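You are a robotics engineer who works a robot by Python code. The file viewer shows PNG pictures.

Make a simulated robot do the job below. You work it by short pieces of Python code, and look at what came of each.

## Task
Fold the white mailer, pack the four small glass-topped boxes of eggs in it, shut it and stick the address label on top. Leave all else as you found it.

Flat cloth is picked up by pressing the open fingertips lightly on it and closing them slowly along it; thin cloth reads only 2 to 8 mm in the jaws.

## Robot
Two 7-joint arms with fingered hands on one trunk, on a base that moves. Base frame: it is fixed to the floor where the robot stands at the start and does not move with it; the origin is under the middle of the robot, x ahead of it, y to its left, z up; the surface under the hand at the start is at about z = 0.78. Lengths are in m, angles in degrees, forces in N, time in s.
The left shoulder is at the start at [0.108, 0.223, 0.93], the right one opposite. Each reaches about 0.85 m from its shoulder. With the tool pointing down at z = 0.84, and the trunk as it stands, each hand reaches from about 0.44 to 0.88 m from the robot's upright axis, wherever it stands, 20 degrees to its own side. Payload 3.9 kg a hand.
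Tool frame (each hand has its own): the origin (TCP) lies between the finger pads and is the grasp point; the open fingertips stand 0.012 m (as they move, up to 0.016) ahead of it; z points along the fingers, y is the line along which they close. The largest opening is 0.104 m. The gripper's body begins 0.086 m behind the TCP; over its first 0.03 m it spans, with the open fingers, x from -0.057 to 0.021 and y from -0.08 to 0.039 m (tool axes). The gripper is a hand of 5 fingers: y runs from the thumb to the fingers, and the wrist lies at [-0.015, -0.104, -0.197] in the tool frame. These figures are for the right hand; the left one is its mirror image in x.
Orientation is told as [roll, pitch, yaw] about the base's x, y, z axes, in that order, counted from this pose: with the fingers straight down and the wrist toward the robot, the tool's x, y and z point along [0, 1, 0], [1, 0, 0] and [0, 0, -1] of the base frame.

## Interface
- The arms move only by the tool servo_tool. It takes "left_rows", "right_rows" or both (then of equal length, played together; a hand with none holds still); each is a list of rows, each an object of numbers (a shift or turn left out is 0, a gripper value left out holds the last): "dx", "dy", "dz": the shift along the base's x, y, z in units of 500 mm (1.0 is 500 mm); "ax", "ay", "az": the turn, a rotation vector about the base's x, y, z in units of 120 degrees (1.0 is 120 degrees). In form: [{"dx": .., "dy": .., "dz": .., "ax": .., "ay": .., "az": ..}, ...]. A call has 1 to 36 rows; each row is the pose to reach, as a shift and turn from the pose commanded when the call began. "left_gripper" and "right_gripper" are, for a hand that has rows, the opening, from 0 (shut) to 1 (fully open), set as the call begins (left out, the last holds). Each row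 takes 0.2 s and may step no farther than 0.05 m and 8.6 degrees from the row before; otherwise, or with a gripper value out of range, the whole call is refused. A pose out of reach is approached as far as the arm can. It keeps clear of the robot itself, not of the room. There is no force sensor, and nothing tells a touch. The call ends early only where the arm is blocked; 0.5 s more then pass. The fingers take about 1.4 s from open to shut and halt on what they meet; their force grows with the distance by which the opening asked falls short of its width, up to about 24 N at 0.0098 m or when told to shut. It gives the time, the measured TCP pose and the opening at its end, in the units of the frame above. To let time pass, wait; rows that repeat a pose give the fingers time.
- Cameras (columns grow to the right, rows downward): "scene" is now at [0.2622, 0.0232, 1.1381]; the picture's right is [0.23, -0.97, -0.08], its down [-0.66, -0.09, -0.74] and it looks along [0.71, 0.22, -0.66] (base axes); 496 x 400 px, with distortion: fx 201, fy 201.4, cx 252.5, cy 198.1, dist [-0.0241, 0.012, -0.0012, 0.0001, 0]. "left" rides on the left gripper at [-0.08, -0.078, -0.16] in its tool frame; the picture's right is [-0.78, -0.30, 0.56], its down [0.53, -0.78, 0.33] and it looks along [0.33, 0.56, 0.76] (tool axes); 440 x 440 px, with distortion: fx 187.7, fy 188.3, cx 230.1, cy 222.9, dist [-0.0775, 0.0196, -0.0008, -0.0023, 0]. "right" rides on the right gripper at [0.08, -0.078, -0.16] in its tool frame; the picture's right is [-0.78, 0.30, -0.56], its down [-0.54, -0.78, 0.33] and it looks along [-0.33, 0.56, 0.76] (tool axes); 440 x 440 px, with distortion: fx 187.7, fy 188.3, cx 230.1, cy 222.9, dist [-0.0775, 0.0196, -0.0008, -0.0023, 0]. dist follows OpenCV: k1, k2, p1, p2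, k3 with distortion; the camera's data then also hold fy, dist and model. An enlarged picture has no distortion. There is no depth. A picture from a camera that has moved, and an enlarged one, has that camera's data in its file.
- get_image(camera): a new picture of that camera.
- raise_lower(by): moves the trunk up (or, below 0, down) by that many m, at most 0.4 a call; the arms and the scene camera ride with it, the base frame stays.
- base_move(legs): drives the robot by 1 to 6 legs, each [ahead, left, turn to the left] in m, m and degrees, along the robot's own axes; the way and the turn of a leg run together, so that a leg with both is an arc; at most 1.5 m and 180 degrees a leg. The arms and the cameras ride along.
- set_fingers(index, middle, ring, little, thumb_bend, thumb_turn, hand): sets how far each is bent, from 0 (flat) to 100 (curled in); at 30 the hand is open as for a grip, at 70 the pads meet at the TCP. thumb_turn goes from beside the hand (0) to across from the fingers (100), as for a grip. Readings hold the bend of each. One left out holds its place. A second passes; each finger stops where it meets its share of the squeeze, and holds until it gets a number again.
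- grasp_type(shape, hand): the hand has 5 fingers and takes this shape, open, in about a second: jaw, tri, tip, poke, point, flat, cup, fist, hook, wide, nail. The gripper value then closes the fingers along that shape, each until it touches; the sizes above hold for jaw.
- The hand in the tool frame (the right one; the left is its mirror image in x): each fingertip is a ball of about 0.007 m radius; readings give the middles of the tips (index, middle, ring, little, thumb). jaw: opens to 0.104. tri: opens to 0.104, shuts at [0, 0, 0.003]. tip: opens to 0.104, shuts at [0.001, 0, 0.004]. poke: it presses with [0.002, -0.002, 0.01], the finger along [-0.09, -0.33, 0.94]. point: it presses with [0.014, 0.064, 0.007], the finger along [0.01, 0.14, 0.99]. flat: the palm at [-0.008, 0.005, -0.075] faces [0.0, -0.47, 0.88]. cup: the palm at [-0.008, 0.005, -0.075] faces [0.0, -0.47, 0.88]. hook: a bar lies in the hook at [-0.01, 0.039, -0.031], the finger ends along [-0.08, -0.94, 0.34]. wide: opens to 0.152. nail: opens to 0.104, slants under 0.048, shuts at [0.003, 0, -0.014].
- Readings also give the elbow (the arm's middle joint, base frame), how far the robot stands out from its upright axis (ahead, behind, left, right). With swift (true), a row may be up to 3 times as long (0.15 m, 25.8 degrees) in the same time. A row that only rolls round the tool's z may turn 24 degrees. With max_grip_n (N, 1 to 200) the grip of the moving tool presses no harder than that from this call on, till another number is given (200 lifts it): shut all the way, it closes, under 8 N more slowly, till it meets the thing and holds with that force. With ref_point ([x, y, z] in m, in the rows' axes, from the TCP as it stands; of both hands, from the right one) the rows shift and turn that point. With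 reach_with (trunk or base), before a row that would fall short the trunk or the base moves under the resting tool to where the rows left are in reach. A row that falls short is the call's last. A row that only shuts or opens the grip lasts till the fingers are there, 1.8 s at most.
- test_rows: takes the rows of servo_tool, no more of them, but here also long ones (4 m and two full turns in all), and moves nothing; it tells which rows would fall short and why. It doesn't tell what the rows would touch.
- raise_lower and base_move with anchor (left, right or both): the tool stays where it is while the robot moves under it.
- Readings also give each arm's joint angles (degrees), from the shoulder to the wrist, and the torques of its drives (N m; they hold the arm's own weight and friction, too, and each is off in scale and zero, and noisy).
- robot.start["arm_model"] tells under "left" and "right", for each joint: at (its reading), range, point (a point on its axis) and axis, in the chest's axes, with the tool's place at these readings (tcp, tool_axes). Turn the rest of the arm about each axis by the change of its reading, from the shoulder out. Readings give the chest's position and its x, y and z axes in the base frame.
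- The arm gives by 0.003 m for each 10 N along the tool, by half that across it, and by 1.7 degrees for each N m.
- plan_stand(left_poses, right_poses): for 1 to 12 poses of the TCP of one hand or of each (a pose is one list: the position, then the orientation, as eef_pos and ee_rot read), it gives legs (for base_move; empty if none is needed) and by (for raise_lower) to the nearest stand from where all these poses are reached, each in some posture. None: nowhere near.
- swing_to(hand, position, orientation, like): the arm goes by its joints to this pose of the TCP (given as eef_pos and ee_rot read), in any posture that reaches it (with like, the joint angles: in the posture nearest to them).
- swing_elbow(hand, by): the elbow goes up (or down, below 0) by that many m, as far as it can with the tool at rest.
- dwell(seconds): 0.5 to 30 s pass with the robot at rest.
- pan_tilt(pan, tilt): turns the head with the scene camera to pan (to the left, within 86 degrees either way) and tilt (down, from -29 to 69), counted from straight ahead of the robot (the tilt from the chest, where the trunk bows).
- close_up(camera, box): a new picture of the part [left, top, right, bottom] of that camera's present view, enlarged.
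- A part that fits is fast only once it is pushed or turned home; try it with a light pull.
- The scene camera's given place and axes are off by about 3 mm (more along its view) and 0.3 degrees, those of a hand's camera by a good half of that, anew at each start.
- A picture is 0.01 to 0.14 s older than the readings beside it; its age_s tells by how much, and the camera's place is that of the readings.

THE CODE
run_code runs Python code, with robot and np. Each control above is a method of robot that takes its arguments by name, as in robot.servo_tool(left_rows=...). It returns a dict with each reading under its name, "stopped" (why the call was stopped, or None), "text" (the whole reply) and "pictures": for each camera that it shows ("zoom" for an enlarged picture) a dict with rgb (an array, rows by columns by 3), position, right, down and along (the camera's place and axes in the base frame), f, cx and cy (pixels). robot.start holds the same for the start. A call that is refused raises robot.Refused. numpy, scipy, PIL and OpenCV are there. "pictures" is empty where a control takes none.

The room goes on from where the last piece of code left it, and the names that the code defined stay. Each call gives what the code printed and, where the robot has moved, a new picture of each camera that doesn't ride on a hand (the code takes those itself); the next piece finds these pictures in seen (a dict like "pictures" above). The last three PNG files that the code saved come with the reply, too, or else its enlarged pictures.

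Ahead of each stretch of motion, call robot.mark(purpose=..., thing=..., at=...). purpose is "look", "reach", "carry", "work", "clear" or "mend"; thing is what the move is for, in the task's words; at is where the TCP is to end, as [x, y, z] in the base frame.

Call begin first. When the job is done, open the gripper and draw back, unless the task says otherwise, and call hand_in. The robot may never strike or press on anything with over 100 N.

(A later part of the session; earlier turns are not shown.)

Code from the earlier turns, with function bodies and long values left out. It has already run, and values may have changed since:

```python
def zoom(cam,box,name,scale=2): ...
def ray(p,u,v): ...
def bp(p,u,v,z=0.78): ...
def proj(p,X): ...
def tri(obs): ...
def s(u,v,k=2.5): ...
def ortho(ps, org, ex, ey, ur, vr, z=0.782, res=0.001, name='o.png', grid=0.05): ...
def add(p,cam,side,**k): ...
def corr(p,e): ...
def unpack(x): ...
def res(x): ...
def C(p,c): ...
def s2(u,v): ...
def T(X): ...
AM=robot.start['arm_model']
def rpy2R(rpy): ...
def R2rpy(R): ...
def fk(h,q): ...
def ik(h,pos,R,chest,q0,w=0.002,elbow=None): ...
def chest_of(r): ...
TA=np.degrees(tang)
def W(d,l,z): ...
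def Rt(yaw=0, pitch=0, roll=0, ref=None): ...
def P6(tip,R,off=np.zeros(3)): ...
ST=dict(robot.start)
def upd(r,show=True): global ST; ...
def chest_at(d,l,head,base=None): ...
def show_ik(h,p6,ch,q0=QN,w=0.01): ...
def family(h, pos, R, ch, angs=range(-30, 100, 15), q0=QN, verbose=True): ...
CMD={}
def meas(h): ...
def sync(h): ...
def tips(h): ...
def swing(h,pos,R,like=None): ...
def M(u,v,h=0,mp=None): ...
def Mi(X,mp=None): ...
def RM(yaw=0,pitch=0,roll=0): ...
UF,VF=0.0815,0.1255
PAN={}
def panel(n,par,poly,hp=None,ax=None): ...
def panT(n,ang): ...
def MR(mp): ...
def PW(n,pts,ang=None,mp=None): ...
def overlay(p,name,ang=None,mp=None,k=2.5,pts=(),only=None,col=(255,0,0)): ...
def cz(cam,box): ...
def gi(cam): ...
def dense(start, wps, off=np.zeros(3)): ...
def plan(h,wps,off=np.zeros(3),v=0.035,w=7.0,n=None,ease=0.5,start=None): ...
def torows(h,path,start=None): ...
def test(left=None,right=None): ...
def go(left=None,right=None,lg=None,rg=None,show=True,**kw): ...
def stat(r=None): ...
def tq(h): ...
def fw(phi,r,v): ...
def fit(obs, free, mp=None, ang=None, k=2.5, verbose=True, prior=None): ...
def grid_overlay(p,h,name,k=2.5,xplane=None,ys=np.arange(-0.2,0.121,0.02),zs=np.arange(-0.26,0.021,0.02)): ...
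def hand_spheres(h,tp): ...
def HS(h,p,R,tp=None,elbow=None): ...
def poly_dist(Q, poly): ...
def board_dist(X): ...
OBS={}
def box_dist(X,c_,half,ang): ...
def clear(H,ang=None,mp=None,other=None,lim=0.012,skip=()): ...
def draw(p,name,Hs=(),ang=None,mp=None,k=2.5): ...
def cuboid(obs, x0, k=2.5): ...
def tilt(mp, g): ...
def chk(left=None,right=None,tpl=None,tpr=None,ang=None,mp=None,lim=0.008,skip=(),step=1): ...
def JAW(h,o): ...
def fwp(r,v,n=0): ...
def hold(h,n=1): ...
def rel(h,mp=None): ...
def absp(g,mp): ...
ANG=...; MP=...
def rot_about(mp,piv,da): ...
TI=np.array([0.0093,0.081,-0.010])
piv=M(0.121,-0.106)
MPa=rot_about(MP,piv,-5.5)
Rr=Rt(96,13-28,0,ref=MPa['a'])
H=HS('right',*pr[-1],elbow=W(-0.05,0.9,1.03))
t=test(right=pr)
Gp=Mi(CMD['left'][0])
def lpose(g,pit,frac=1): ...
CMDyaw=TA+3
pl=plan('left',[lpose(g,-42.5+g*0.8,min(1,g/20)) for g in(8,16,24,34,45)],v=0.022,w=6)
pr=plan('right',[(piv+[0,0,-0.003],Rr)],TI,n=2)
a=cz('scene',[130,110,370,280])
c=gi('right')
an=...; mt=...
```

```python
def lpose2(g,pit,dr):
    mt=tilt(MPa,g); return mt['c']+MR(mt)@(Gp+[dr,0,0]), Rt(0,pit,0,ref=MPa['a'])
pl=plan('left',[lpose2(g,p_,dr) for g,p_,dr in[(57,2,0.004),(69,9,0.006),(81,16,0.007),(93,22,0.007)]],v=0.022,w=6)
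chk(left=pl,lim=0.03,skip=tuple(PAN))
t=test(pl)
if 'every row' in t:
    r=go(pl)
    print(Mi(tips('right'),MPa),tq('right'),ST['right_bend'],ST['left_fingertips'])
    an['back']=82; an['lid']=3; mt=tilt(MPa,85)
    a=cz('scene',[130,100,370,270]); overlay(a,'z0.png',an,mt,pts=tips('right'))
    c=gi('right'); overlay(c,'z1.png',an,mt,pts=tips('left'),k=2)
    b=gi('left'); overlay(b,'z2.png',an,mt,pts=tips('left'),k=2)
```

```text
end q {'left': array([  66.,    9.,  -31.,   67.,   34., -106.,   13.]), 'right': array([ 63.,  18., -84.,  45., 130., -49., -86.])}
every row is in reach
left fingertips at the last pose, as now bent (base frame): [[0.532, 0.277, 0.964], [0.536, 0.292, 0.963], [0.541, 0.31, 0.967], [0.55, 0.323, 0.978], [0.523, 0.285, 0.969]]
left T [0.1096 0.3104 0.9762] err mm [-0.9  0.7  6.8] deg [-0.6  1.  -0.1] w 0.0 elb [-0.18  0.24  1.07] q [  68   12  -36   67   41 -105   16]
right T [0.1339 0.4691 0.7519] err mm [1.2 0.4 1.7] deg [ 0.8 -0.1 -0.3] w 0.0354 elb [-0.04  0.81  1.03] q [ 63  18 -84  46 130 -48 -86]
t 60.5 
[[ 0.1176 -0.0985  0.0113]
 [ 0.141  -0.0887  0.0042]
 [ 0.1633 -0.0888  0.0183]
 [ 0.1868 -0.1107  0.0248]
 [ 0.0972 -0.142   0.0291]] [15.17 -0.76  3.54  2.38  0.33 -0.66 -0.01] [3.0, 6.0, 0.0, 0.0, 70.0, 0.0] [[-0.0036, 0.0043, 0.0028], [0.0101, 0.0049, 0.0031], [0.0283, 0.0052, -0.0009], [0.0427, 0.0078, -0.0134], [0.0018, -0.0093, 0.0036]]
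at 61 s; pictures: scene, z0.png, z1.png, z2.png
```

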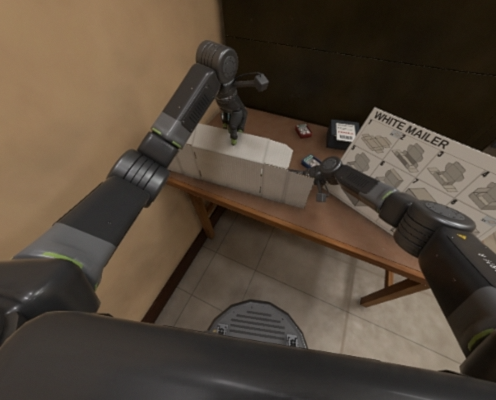

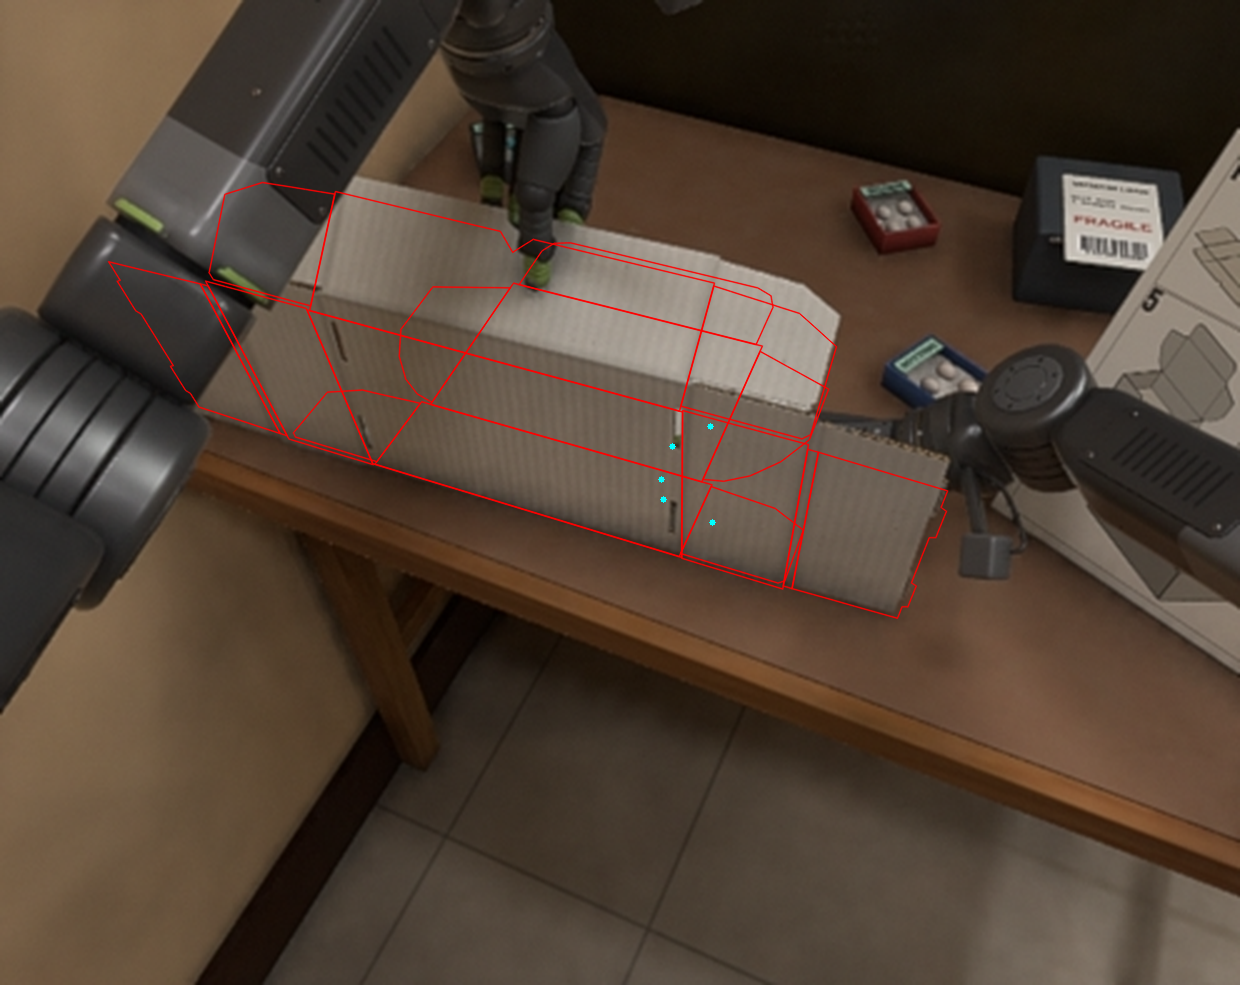

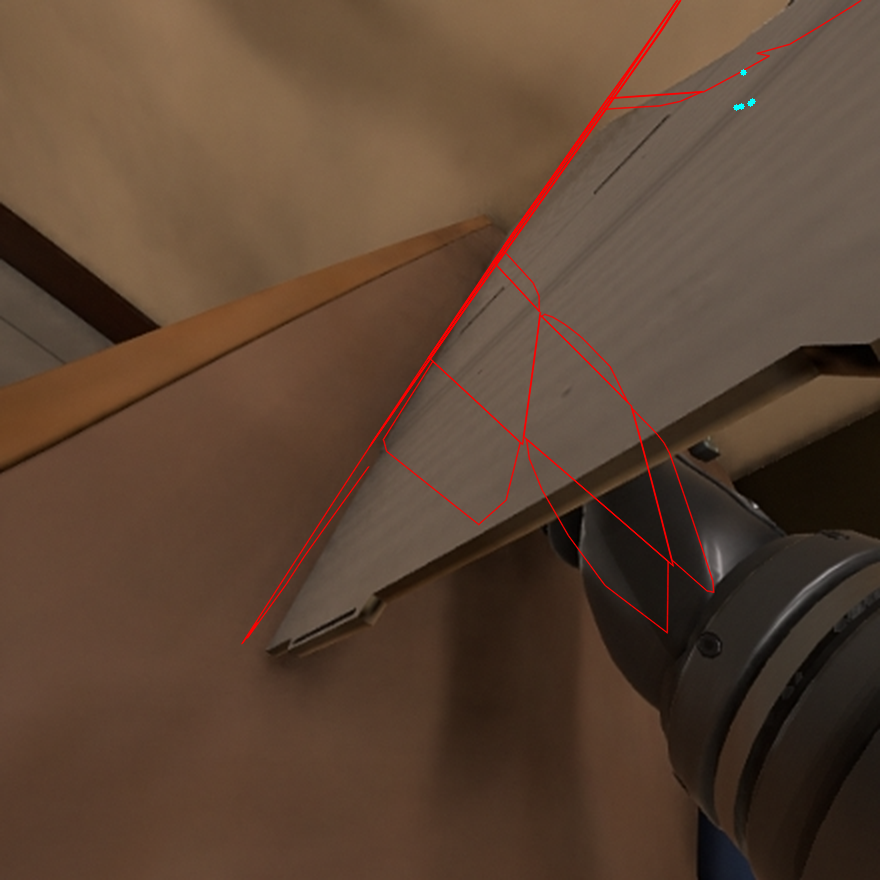

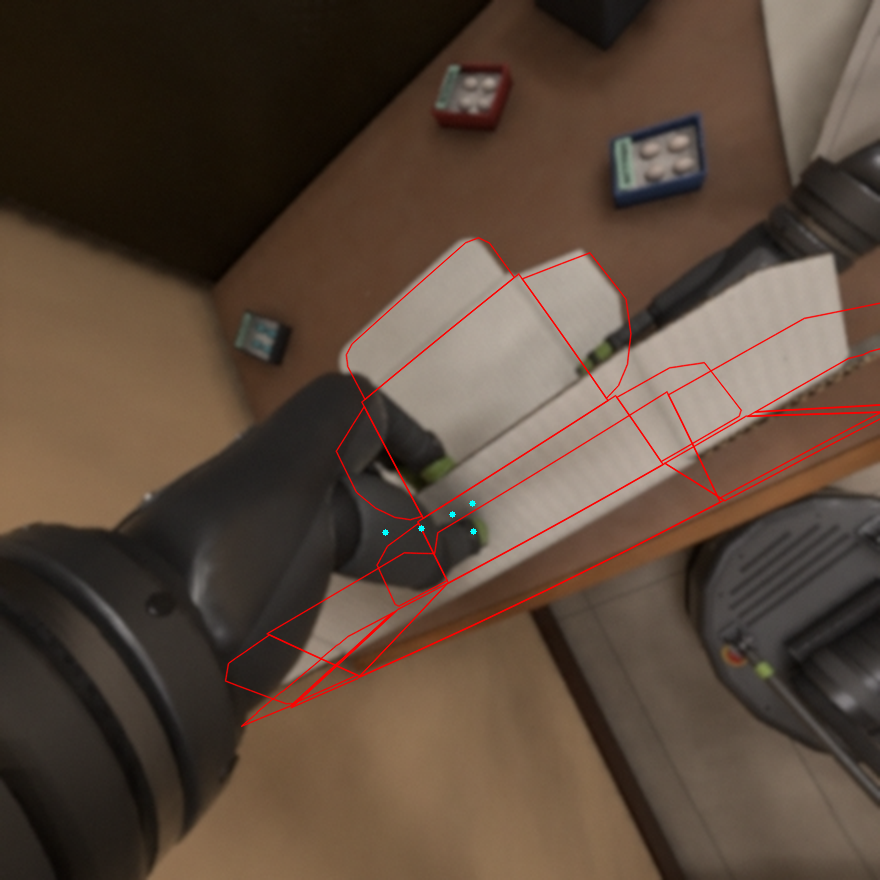

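```python
pl1=plan('left',[lpose2(g,p_,dr) for g,p_,dr in[(81,16,0.005),(69,9,0.003),(57,2,0.002),(45,-6,0.001),(36,-13,0)]],v=0.03,w=7)
pl2=plan('left',[lpose2(g,p_,dr) for g,p_,dr in[(24,-23,0),(12,-33,0),(0,-42.5,0)]],v=0.02,w=5,start=pl1[-1])
Ro=Rt(72,5,0,ref=MPa['a'])
pr1=plan('right',[(M(0.125,-0.14,0.05,MPa),Rt(90,-8,0,ref=MPa['a'])),(M(0.135,-0.235,0.07,MPa),Ro)],TI,v=0.035)
L=pl1+[pl1[-1]]*3+pl2; Rr_=hold('right',len(pl1)-1)+pr1
gs=[np.interp(i,[0,len(pl1)-1,len(pl1)+2,len(L)-1],[90,36,36,0]) for i in range(len(L))]
print(len(pl1),len(pr1),len(L))
chk(L,Rr_,ang=lambda i:{**ANG,'back':max(gs[i],34),'lid':0},mp=lambda i:tilt(MPa,gs[i]),lim=0.01,skip=('front',),step=2)
t=test(L,Rr_)
```

```text
8 7 19
0 {'R': {'back:index': 6, 'back:indexT': 1, 'back:middle': 2, 'back:middleT': -6, 'back:ringT': 9, 'lid:ringT': 8, 'outR:thumb': 10, 'outR:thumbT': 6, 'inR:cam': 9, 'table:index': 9, 'table:indexT': 5, 'table:middle': 5, 'table:middleT': -2}}
2 {'R': {'back:index': 6, 'back:indexT': 1, 'back:middle': 2, 'back:middleT': -6, 'back:ringT': 9, 'lid:ringT': 8, 'table:index': 9, 'table:indexT': 5, 'table:middle': 5, 'table:middleT': -2}}
4 {'R': {'back:index': 6, 'back:indexT': 1, 'back:middle': 2, 'back:middleT': -6, 'back:ringT': 9, 'lid:ringT': 8, 'table:index': 9, 'table:indexT': 5, 'table:middle': 5, 'table:middleT': -2}}
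6 {'R': {'back:index': 6, 'back:indexT': 1, 'back:middle': 2, 'back:middleT': -6, 'back:ringT': 9, 'lid:ringT': 8, 'table:index': 9, 'table:indexT': 5, 'table:middle': 5, 'table:middleT': -2}}
end q {'left': array([-33.,  23.,  -8., 127., -23., -11.,  37.]), 'right': array([  91.,   43., -111.,   91.,   98.,  -37.,  -17.])}
every row is in reach
left fingertips at the last pose, as now bent (base frame): [[0.303, 0.335, 0.818], [0.307, 0.347, 0.818], [0.309, 0.365, 0.82], [0.307, 0.381, 0.831], [0.295, 0.342, 0.809]]
right fingertips at the last pose, as now bent (base frame): [[0.494, 0.084, 0.862], [0.517, 0.075, 0.852], [0.537, 0.065, 0.866], [0.545, 0.036, 0.881], [0.456, 0.069, 0.893]]
at 61 s; pictures: scene
```

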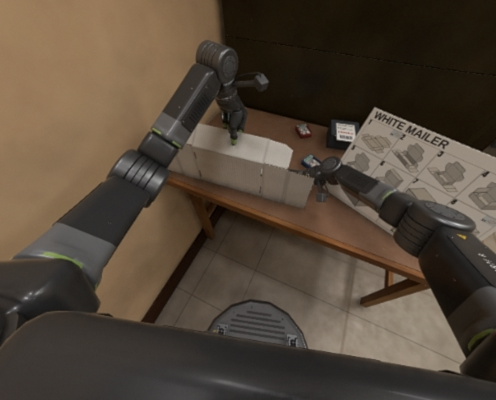

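```python
robot.mark(purpose='work',thing='the back wall of the mailer',at=[float(x) for x in L[-1][0]])
r=go(L,Rr_)
MP=dict(MPa); ANG['back']=30; ANG['lid']=0
a=cz('scene',[130,110,370,290]); overlay(a,'z0.png',pts=tips('right'))
c=gi('right'); overlay(c,'z1.png',pts=tips('left'),k=2.5)
b=gi('left'); overlay(b,'z2.png',pts=tips('left'),k=2)
```

```text
left T [-0.1277  0.3255  0.8167] err mm [-0.5 -0.6 -1.2] deg [0.  0.1 0. ] w 0.0 elb [-0.64  0.29  0.93] q [-32  27 -11 128 -40 -14  56]
right T [0.1195 0.607  0.8517] err mm [-2.1 -0.6  0.8] deg [-0.1  0.1  0. ] w 0.0378 elb [-0.02  0.93  1.19] q [  97   42 -120   91  104  -33  -18]
t 64.8
at 65 s; pictures: scene, z0.png, z1.png, z2.png
```

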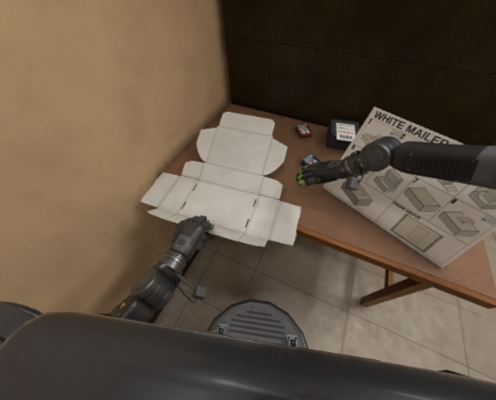

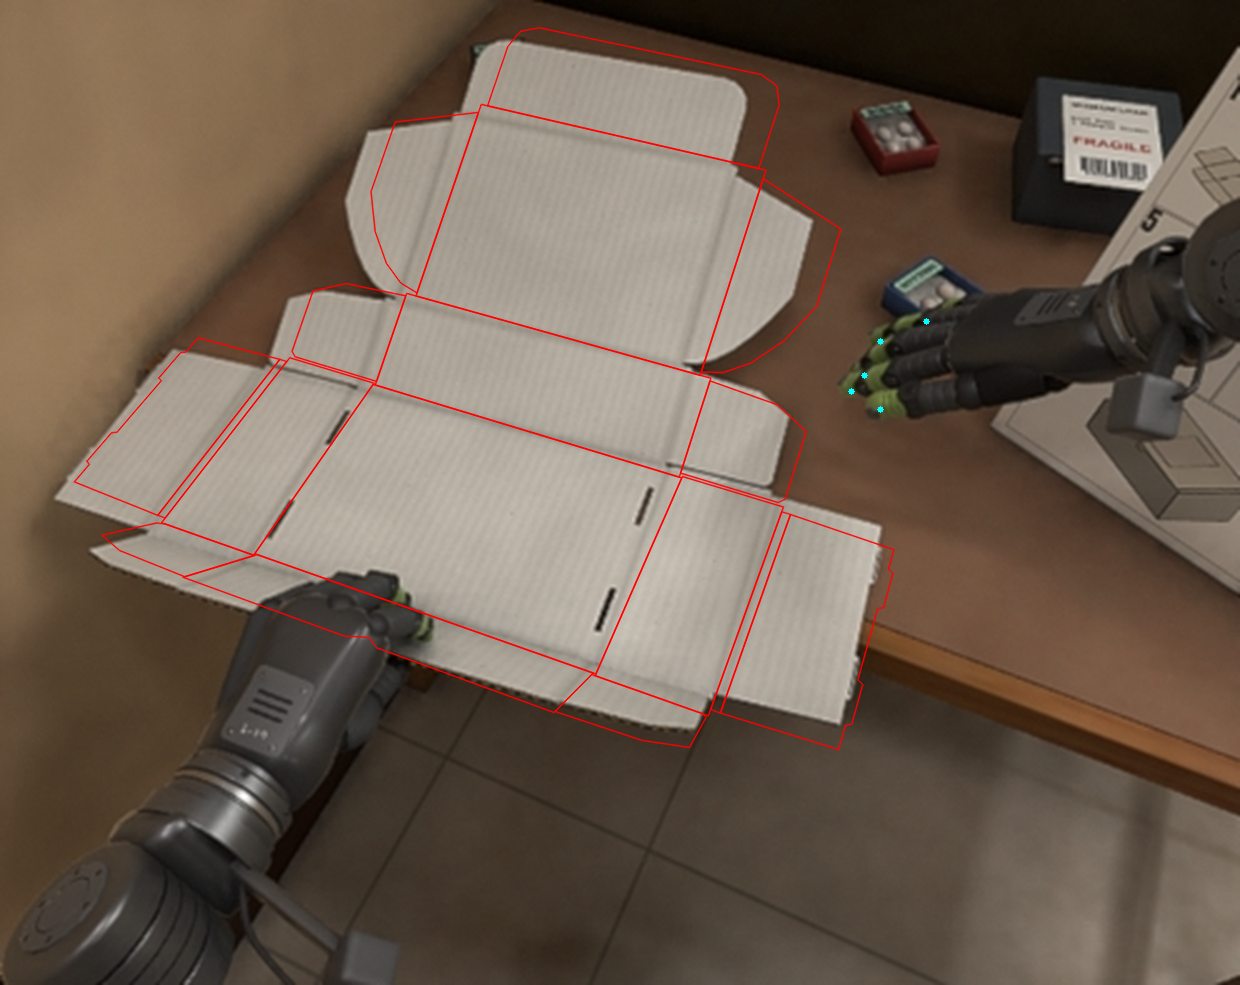

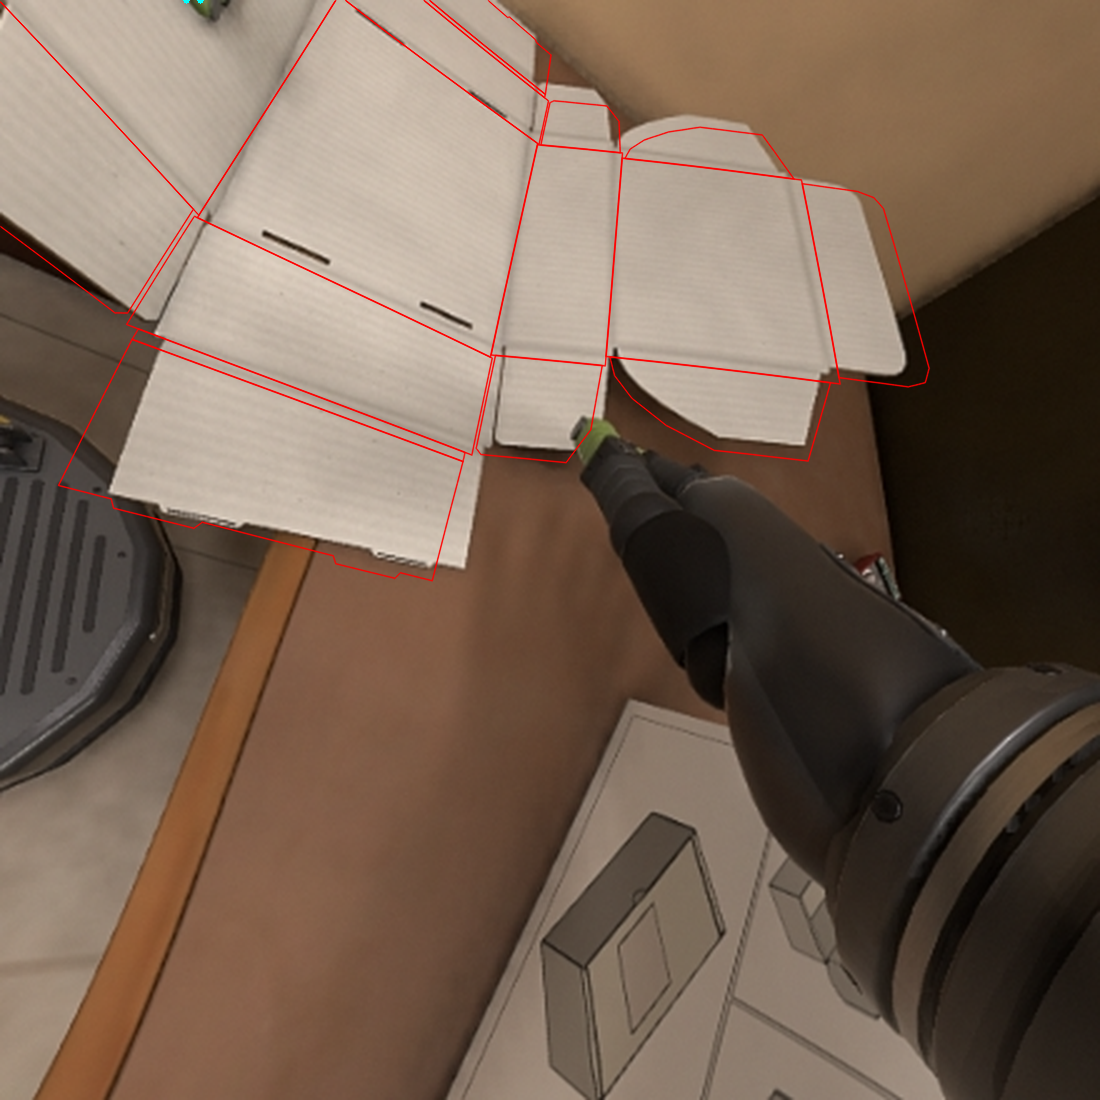

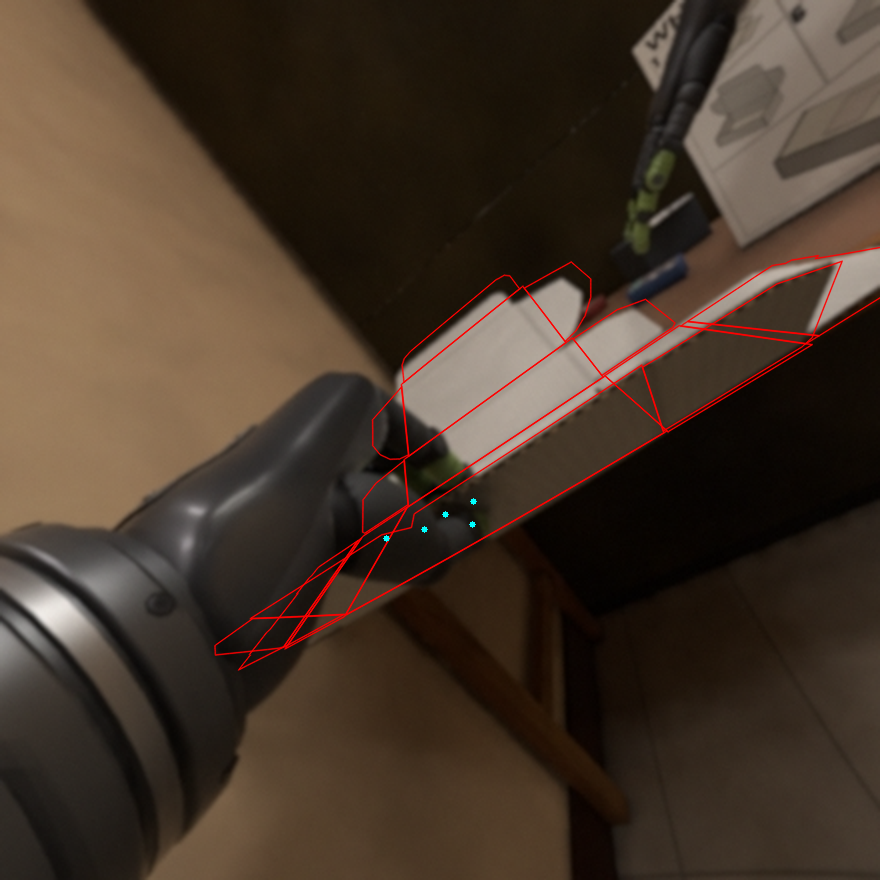

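```python
MP,ANG=fit([(a,'inR',(-.0755,-.2805),(841,723)),(a,'inR',(.0755,-.2805),(882,526)),(a,'duR',(.286,-.1806),(812,220)),(a,'duL',(.286,.1806),(368,131)),(a,'floor',(.0836,-.1242),(667,465)),(a,'floor',(.0836,.1242),(356,386)),(a,'inL',(-.0755,.2805),(55,497)),(a,'inL',(.0755,.2805),(173,349)),(a,'feL',(-.1383,.2),(91,550)),(a,'feR',(-.1383,-.2),(695,729)),(a,'lid',(.1587,-.1161),(684,363)),(a,'beR',(.1383,-.2),(788,418)),(a,'beL',(.1383,.2),(288,299)),
 (c,'inR',(-.0755,-.2805),(109,493)),(c,'inR',(.0755,-.2805),(466,569)),(c,'floor',(-.0836,-.1242),(208,215)),(c,'floor',(.0836,-.1242),(503,348)),(c,'lid',(.1587,-.1161),(615,350)),(c,'duR',(.286,-.1806),(806,445)),(c,'duR',(.2268,-.1806),(718,437)),(c,'duL',(.286,.1806),(750,123))],['x','y','z','a','p','r','front','back','lid'])
overlay(a,'z0.png',pts=tips('right'));overlay(c,'z1.png',pts=tips('left'),k=2.5)
print(Mi(meas('left')[0]))
```

```text
{'x': 414.6, 'y': 338.3, 'z': 784.6, 'a': -10.0, 'p': -0.7, 'r': 0.1, 'front': 44.5, 'back': 26.9, 'lid': 2.2} res [ 0.1  0.3 -0.1  0.4  0.6 -0.4 -0.2 -0.4  0.5 -0.3  0.4  0.3 -0.4  0.5 -0.1  0.1 -1.  -0.1  0.6  0.1  0.2  0.3  0.7 -0.7  0.9 -0.1  0.6 -0.5 -1.
 -0.5  0.3  0.2  0.4  0.   0.1 -0.2 -0.5 -0.2  0.2 -0.1 -0.8  0.2] centreT [-0.0172  0.2916  0.7846] rel 6.8
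[-0.1137 -0.0206  0.0321]
at 65 s; pictures: z0.png, z1.png
```

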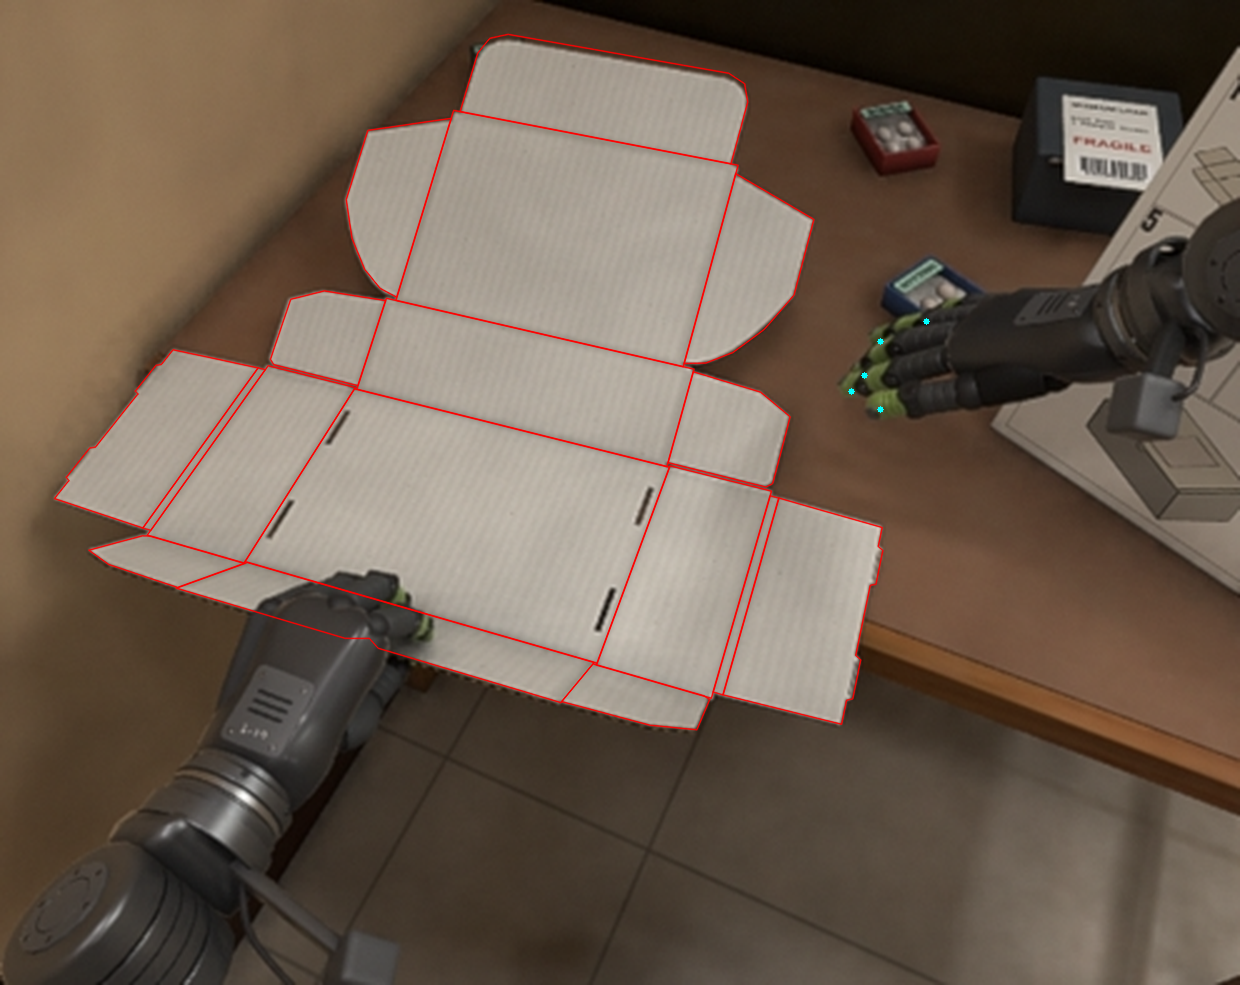

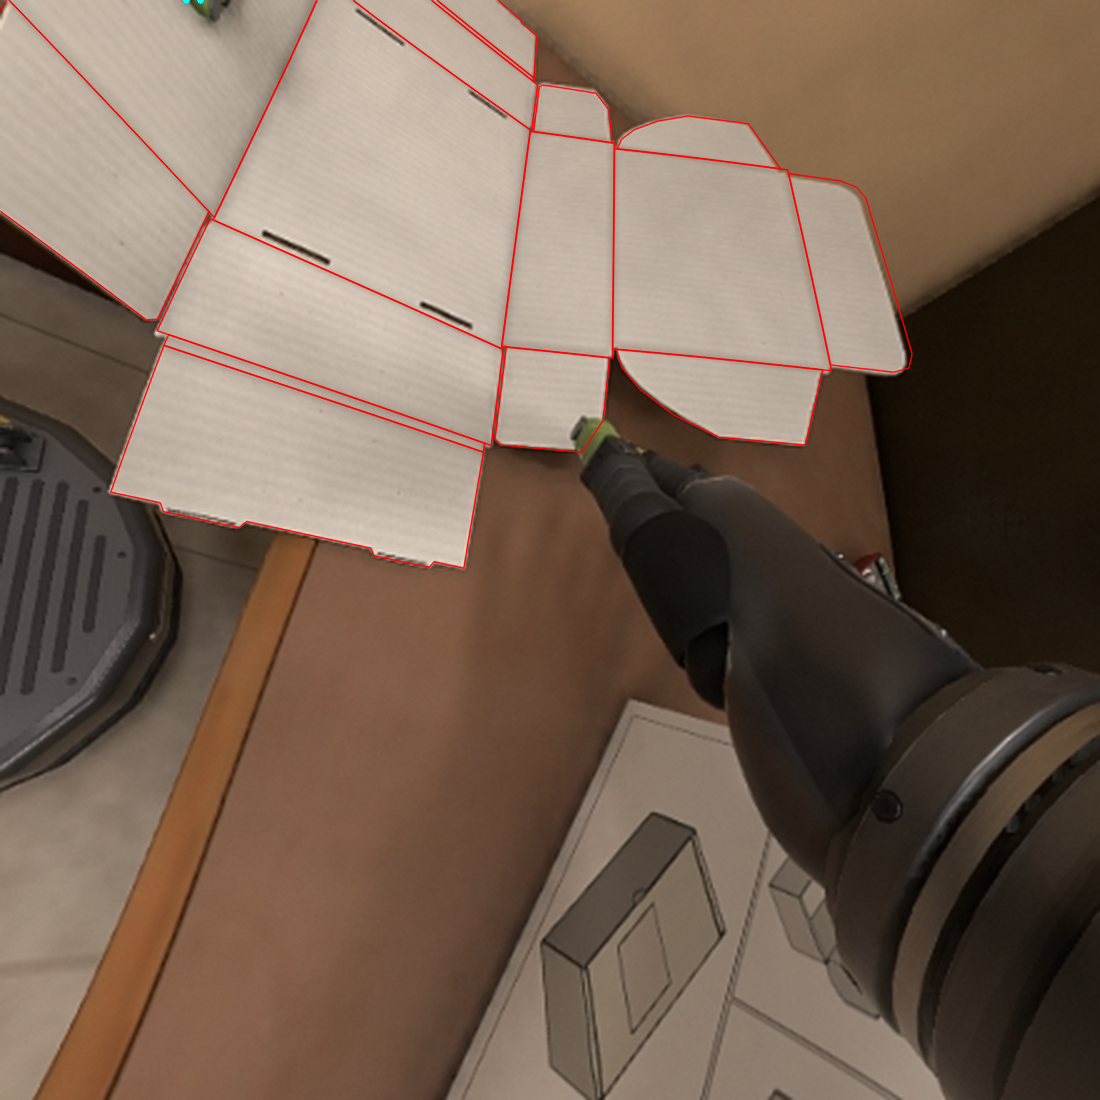

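```python
G=rel('left'); Gyaw=R2rpy(CMD['left'][1])[2]-MP['a']; print(Gyaw)
def lsteer(c_,arel,lead):
    m=dict(c=W(c_[0],c_[1],0.7838),a=TA+arel); return M(*G[0],m),Rt(lead,-42.5,0,ref=m['a'])
pl=plan('left',[lsteer((-0.005,0.315),1,-9),lsteer((0.03,0.33),-8,-9)],v=0.015,w=3)
plB=plan('left',[lsteer((0.09,0.335),-22,-8)],v=0.015,w=3,start=pl[-1])
chk(left=pl+plB,lim=0.06,skip=tuple(PAN),step=3)
Rw=Rt(72,5,0,ref=TA-5)
pr=plan('right',[(W(0.08,0.62,0.89),Rw)],TI,v=0.025)
chk(right=pr,lim=0.02,skip=tuple(PAN))
robot.mark(purpose='carry',thing='the white mailer',at=[float(x) for x in plB[-1][0]])
if 'every row' in test(pl+plB,pr):
    r=go(pl,pr)
    MP=dict(c=W(0.03,0.33,0.7838),a=TA-8)
    a=cz('scene',[130,110,370,290]); overlay(a,'z0.png',pts=tips('right'))
    print(ST['left_fingertips'])
```

```text
-3.4471348462387734
9 {'L': {'table:ringT': 59}}
12 {'L': {'table:index': 46, 'table:indexT': 38, 'table:middle': 44, 'table:middleT': 34, 'table:ring': 42, 'table:ringT': 33, 'table:little': 52, 'table:littleT': 43, 'table:thumb': 45, 'table:thumbT': 35}}
end q {'left': array([  9.,  53., -38., 103., -27.,  12.,  71.]), 'right': array([  96.,   41., -119.,   91.,  104.,  -33.,  -19.])}
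end q {'left': array([-32.,  27., -12., 128., -39., -14.,  56.]), 'right': array([ 108.,   62., -127.,  115.,   87.,  -34.,    1.])}
every row is in reach
left fingertips at the last pose, as now bent (base frame): [[0.403, 0.315, 0.815], [0.416, 0.325, 0.817], [0.425, 0.338, 0.818], [0.429, 0.356, 0.827], [0.4, 0.324, 0.808]]
right fingertips at the last pose, as now bent (base frame): [[0.418, 0.007, 0.898], [0.438, -0.006, 0.89], [0.457, -0.017, 0.902], [0.461, -0.047, 0.917], [0.375, 0.0, 0.929]]
left T [-0.0854  0.3344  0.8144] err mm [-0.2 -0.6 -1.3] deg [-0.  -0.   0.3] w 0.0 elb [-0.57  0.17  0.96] q [-15  46 -23 118 -28  -2  61]
right T [0.0547 0.6984 0.8865] err mm [-1.8  0.8 -0.6] deg [ 0.1  0.1 -0. ] w 0.0378 elb [-0.09  1.04  1.21] q [ 105   63 -123  115   86  -36    0]
t 67.5 
[[-0.0065, 0.0047, 0.0025], [0.0117, 0.0047, 0.0024], [0.027, 0.0014, -0.0009], [0.042, 0.0033, -0.0125], [-0.0004, -0.0066, 0.0033]]
at 68 s; pictures: scene, z0.png
```

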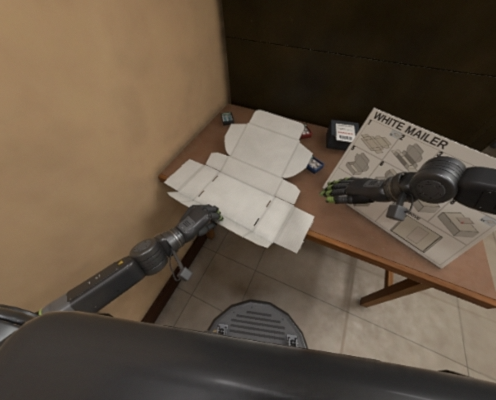

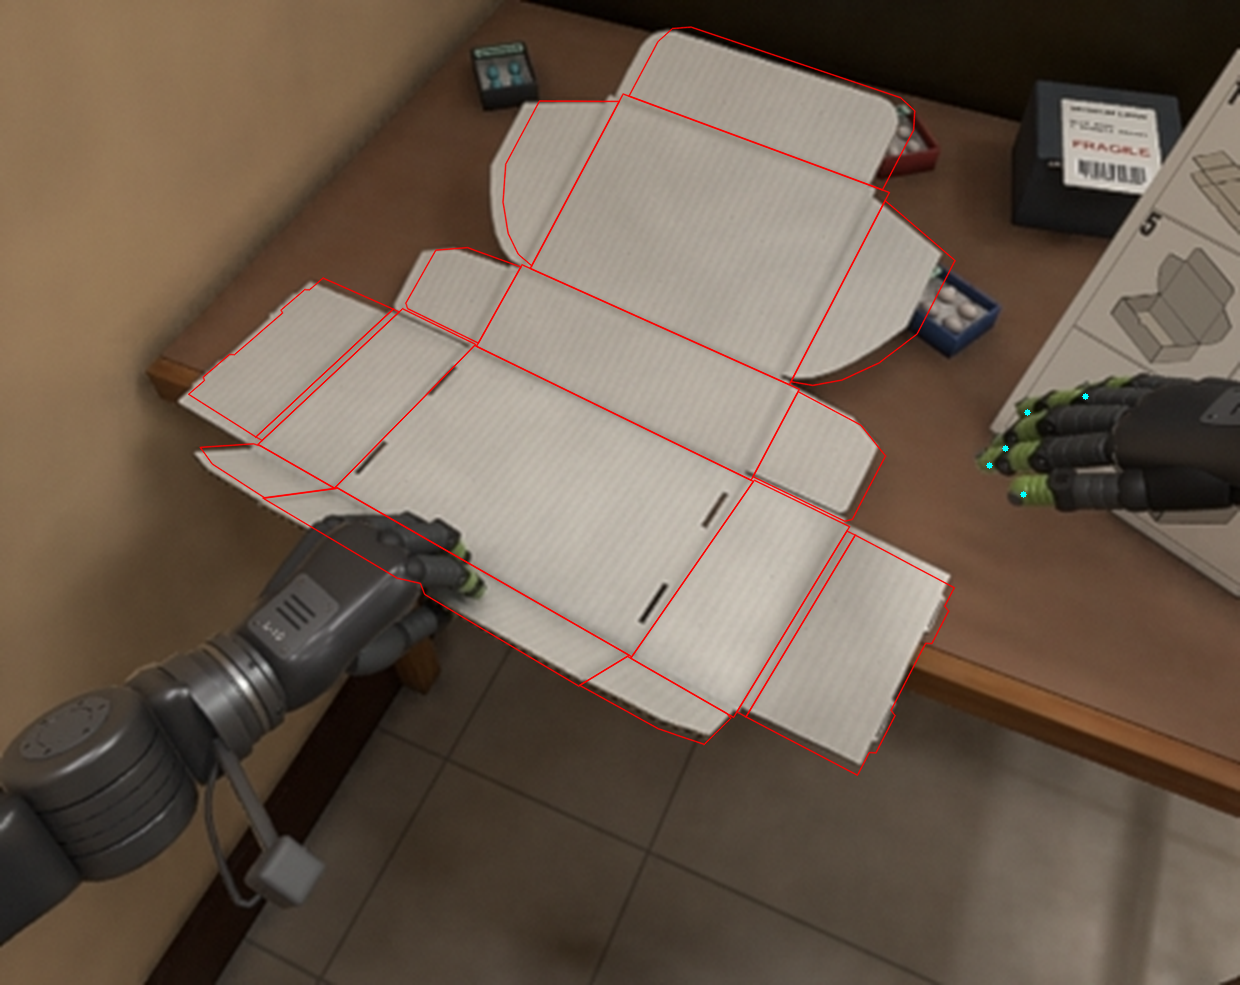

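```python
plB=plan('left',[lsteer((0.088,0.338),-22,-10)],v=0.015,w=3)
print(len(plB))
r=go(plB[:4])
if T(np.array(ST['left_elbow']))[1]>0.125: r=go(plB[4:])
MP=dict(c=W(0.088,0.338,0.7838),a=TA-22)
a=cz('scene',[130,105,370,285]); overlay(a,'z0.png',pts=tips('right'))
c=gi('right'); overlay(c,'z1.png',pts=tips('left'),k=2.5)
```

```text
7
left T [-0.0516  0.3205  0.8156] err mm [-1.   1.9 -0.1] deg [-0.4  0.3 -0. ] w 0.0 elb [-0.52  0.13  0.98] q [  1  53 -33 109 -23   7  65]
right T [0.0548 0.6985 0.8868] err mm [-1.8  0.7 -0.3] deg [ 0.1  0.1 -0. ] w 0.0378 elb [-0.09  1.03  1.21] q [ 105   63 -123  115   86  -36    0]
t 69.2 
left T [-0.0241  0.3138  0.8147] err mm [ 0.7 -0.3 -1. ] deg [0.1 0.2 0.2] w 0.0 elb [-0.47  0.12  0.98] q [ 13  54 -42 101 -24  15  69]
right T [0.0548 0.6984 0.8868] err mm [-1.7  0.8 -0.3] deg [ 0.1  0.1 -0. ] w 0.0378 elb [-0.09  1.03  1.21] q [ 105   63 -123  115   86  -36    0]
t 70.2
at 70 s; pictures: scene, z0.png, z1.png
```

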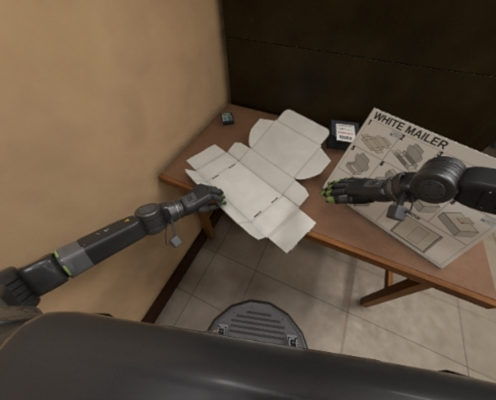

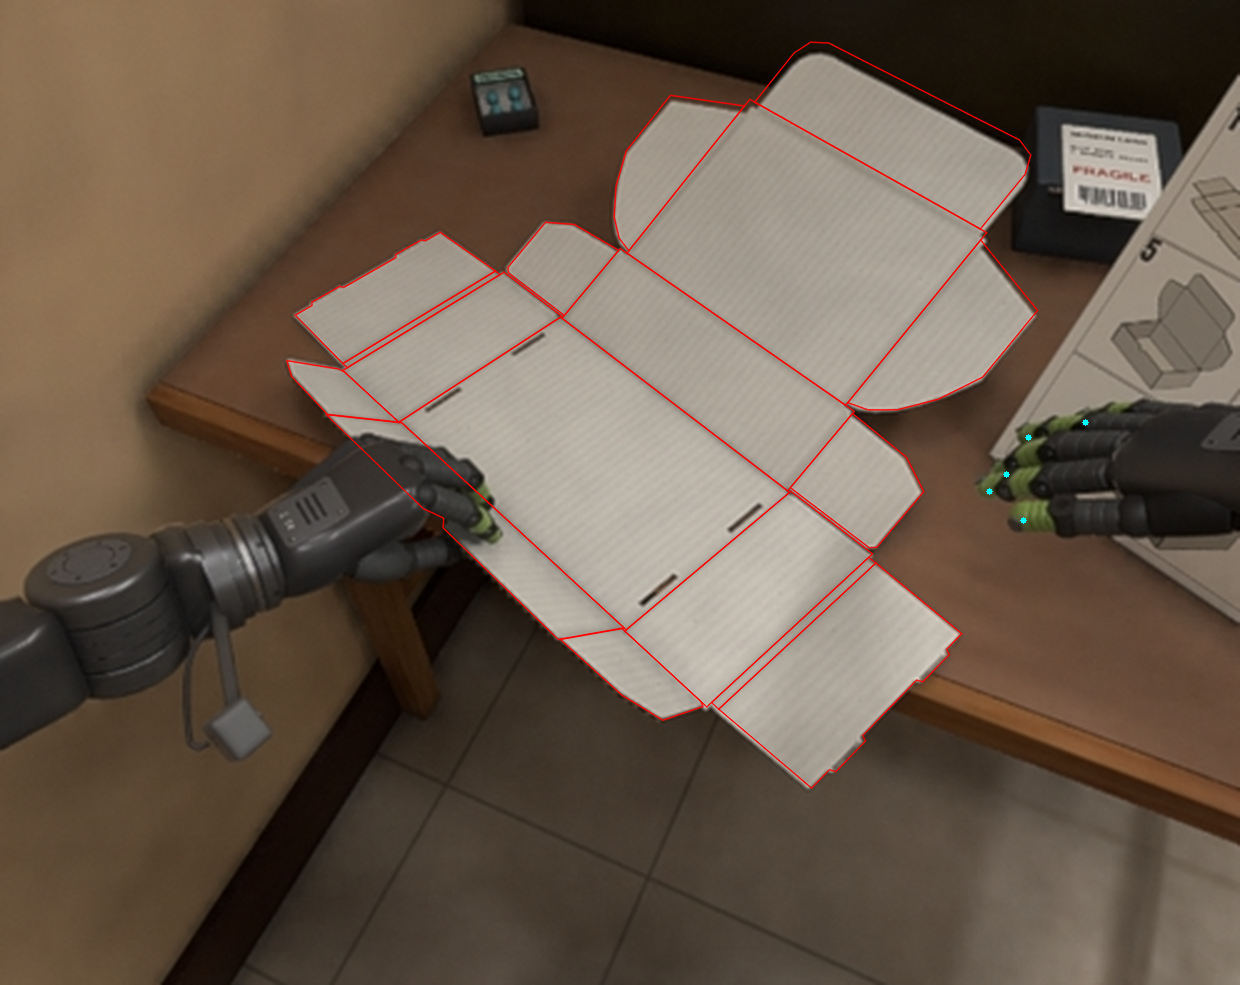

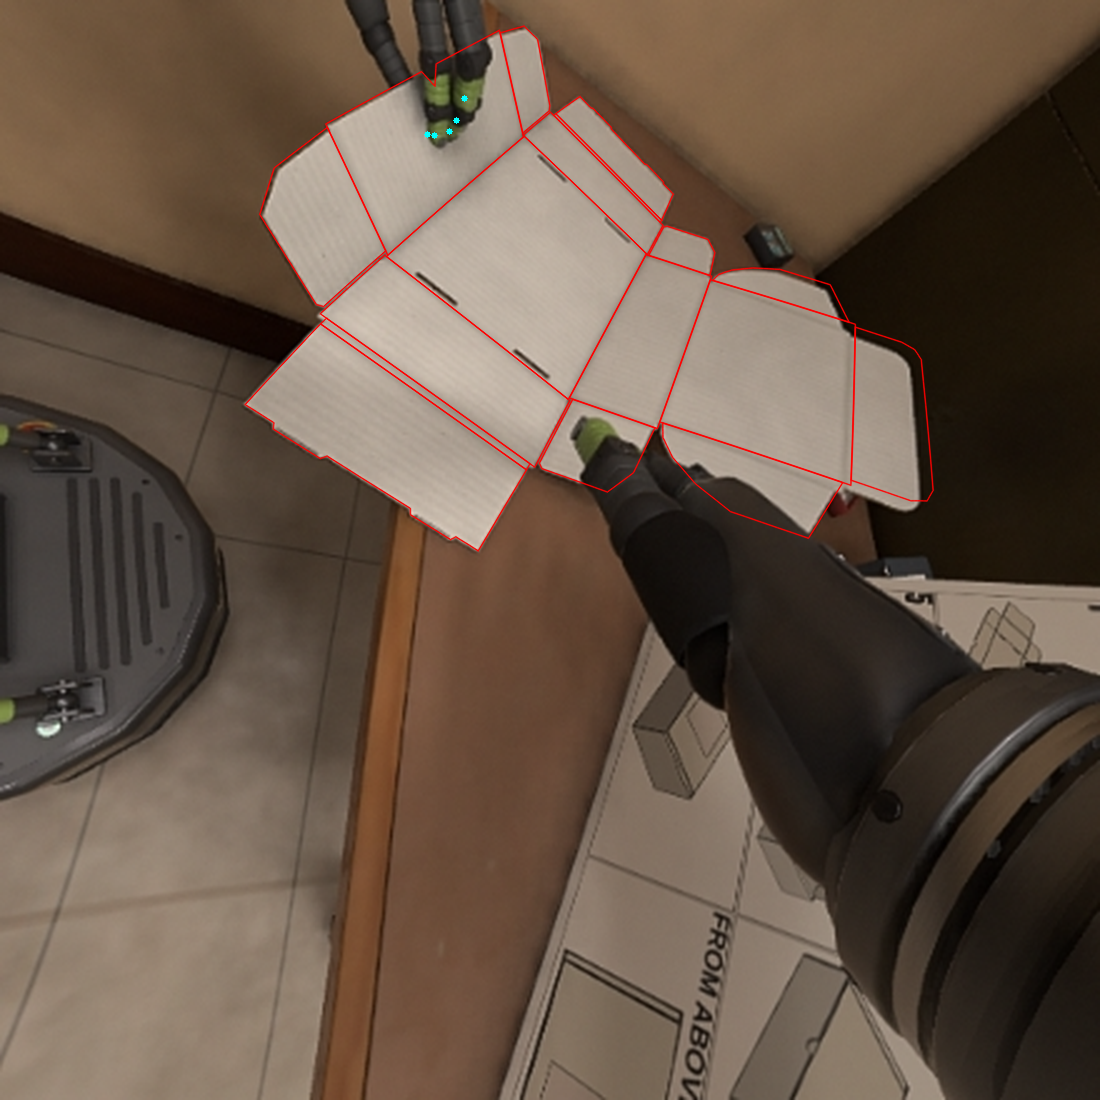

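```python
MP,ANG=fit([(a,'inR',(-.0755,-.2805),(811,789)),(a,'inR',(.0755,-.2805),(960,634)),(a,'duR',(.286,-.1806),(1036,316)),(a,'duL',(.286,.1806),(671,100)),(a,'inL',(-.0755,.2805),(294,315)),(a,'inL',(.0755,.2805),(440,232)),(a,'feL',(-.1383,.2),(287,360)),(a,'beR',(.1383,-.2),(921,491)),(a,'beL',(.1383,.2),(545,222)),
 (c,'inR',(-.0755,-.2805),(245,404)),(c,'inR',(.0755,-.2805),(478,551)),(c,'floor',(-.0836,-.1242),(388,254)),(c,'feR',(-.1383,-.2),(261,216)),(c,'duL',(.286,.1806),(827,290)),(c,'lid',(.3158,.1155),(850,326))],['x','y','a','front','back','lid'])
FLAT=np.array([[0.0115,0.0928,-0.0204],[-0.0111,0.1061,-0.0186],[-0.033,0.0983,-0.0244],[-0.054,0.0727,-0.0329],[0.040,0.0568,-0.0466]]); TT=FLAT[4]
from scipy.optimize import minimize
def allclear(H,ang,mp,skip=(),pushers=(),on=None):
    n,X,r_=H; Xm=(X-mp['c'])@MR(mp); D={}
    for k in PAN:
        if k in skip: continue
        Rn,tn=panT(k,ang); Q=(Xm-tn)@Rn
        near=np.abs(Q[:,2])<r_+0.04
        d=np.full(len(X),0.04)
        if near.any(): d[near]=poly_dist(Q[near],PAN[k]['poly'])-r_[near]
        if k==on: d[[i for i,x in enumerate(n) if x in pushers]]=0.04
        D[k]=d
    D['board']=board_dist(X)-r_; D['table']=box_dist(X,W(0.3,0.565,0.7603),np.array([0.3,0.565,0.02]),TA)-r_; D['wall']=T(X)[:,1]-r_
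    for k,(c_,hf,an) in OBS.items(): D[k]=box_dist(X,c_,hf,an)-r_
    return D
def worst(D,n,k=4):
    L=sorted([(d.min(),kk+':'+n[int(d.argmin())]) for kk,d in D.items()])[:k]; return {b:int(round(a*1000)) for a,b in L}
def shoulder(h): cp,cR=chest_of(ST); return cp+cR@np.array(AM[h]['point'][1])
def Dist(h,p,R): return np.linalg.norm(p+R@np.array([-0.015*(1 if h=='right' else -1),-0.104,-0.197])-shoulder(h))
SK=('outL','stL','inL','feL','beL','duL','tuck','feR','front')
def backpose(al,x):
    r_,v,yaw,inc,roll=x; an={**ANG,'back':al,'lid':0 if al<=115 else -(al-115)*1.25}
    R=Rt(yaw,inc-28,roll,ref=MP['a']); tip=PW('back',[(UF+r_,v,-0.003-0.009)],an)[0]; return tip-R@TT,R,an
def cost(x,al,xp):
    p,R,an=backpose(al,x); H=HS('right',p,R,FLAT); D=allclear(H,an,MP,SK,('thumbT',),'back')
    c=sum((np.maximum(0.010-d,0)**2).sum()*(4 if k in('board','table','blue') else 1) for k,d in D.items())*1e4
    return c+max(Dist('right',p,R)-0.595,0)**2*1e4+(((x-xp)/np.array([0.02,0.04,25,20,30]))**2).sum()+((x[0]-0.06)/0.012)**2+(max(-0.105-x[1],0)/0.005)**2
xp=np.array([0.062,-0.095,90,8,0.]); SOL={}
for al in(27,40,60,80,100,120,140,160,175):
    f=minimize(lambda y:cost(y*[0.01,0.01,10,10,10],al,xp),xp/[0.01,0.01,10,10,10],method='Powell',options=dict(maxfev=350,xtol=0.05,ftol=0.01)); xp=f.x*[0.01,0.01,10,10,10]; SOL[al]=xp
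    p,R,an=backpose(al,xp); H=HS('right',p,R,FLAT); print(al,xp.round(3),'D %.2f'%Dist('right',p,R),worst(allclear(H,an,MP,SK,('thumbT',),'back'),H[0],5))
```

```text
{'x': 502.0, 'y': 263.7, 'a': -38.7, 'front': 45.3, 'back': 25.5, 'lid': 1.7} res [ 0.1 -0.7  0.4 -0.5  0.2 -1.   0.1 -0.3  0.1 -0.  -0.3 -0.  -0.3 -0.2  0.8  0.2  0.1  0.3  0.1  0.1  0.1 -0.3 -1.5 -0.4 -0.2 -0.8 -0.1 -0.4  0.3
  1.3] centreT [0.0879 0.3377 0.7838] rel -21.9
27 [ 0.064 -0.108 87.487  2.786 -7.087] D 0.56 {'duR:palm': -4, 'beR:thumb': -1, 'back:thumb': 1, 'table:thumb': 5, 'lid:thumb': 6}
40 [ 0.06  -0.096 91.655 -2.658 -8.908] D 0.57 {'back:thumb': 3, 'beR:thumb': 5, 'duR:palm': 6, 'lid:thumb': 9, 'board:wrist': 9}
60 [ 0.06  -0.092 95.701 -5.001 -8.319] D 0.57 {'back:thumb': 4, 'beR:thumb': 9, 'lid:thumbT': 10, 'board:wrist': 10, 'duR:thumb': 15}
80 [  0.06   -0.092 100.316  -5.58   -6.323] D 0.57 {'back:thumb': 5, 'lid:thumbT': 10, 'board:wrist': 10, 'beR:thumb': 11, 'duR:thumb': 18}
100 [  0.06   -0.092 105.365  -4.681  -3.749] D 0.58 {'back:thumb': 6, 'lid:thumbT': 10, 'board:wrist': 10, 'beR:thumb': 13, 'duR:thumb': 19}
120 [  0.06   -0.092 110.436  -2.401  -2.17 ] D 0.58 {'back:thumb': 5, 'lid:thumbT': 10, 'beR:thumb': 13, 'board:wrist': 13, 'duR:thumb': 21}
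140 [  0.059  -0.092 113.189   1.373  -9.48 ] D 0.56 {'back:thumb': 4, 'lid:thumbT': 9, 'beR:thumb': 10, 'duR:thumb': 20, 'outR:thumb': 30}
160 [  0.059  -0.089 114.687   7.793 -22.202] D 0.52 {'back:thumb': 3, 'lid:thumbT': 9, 'beR:thumb': 10, 'duR:thumb': 19, 'floor:thumbT': 23}
175 [  0.058  -0.089 115.078  14.576 -35.583] D 0.50 {'back:thumb': 3, 'lid:thumbT': 8, 'floor:thumbT': 9, 'beR:thumb': 10, 'table:thumbT': 13}
at 70 s; pictures: none, as the robot has not moved
```

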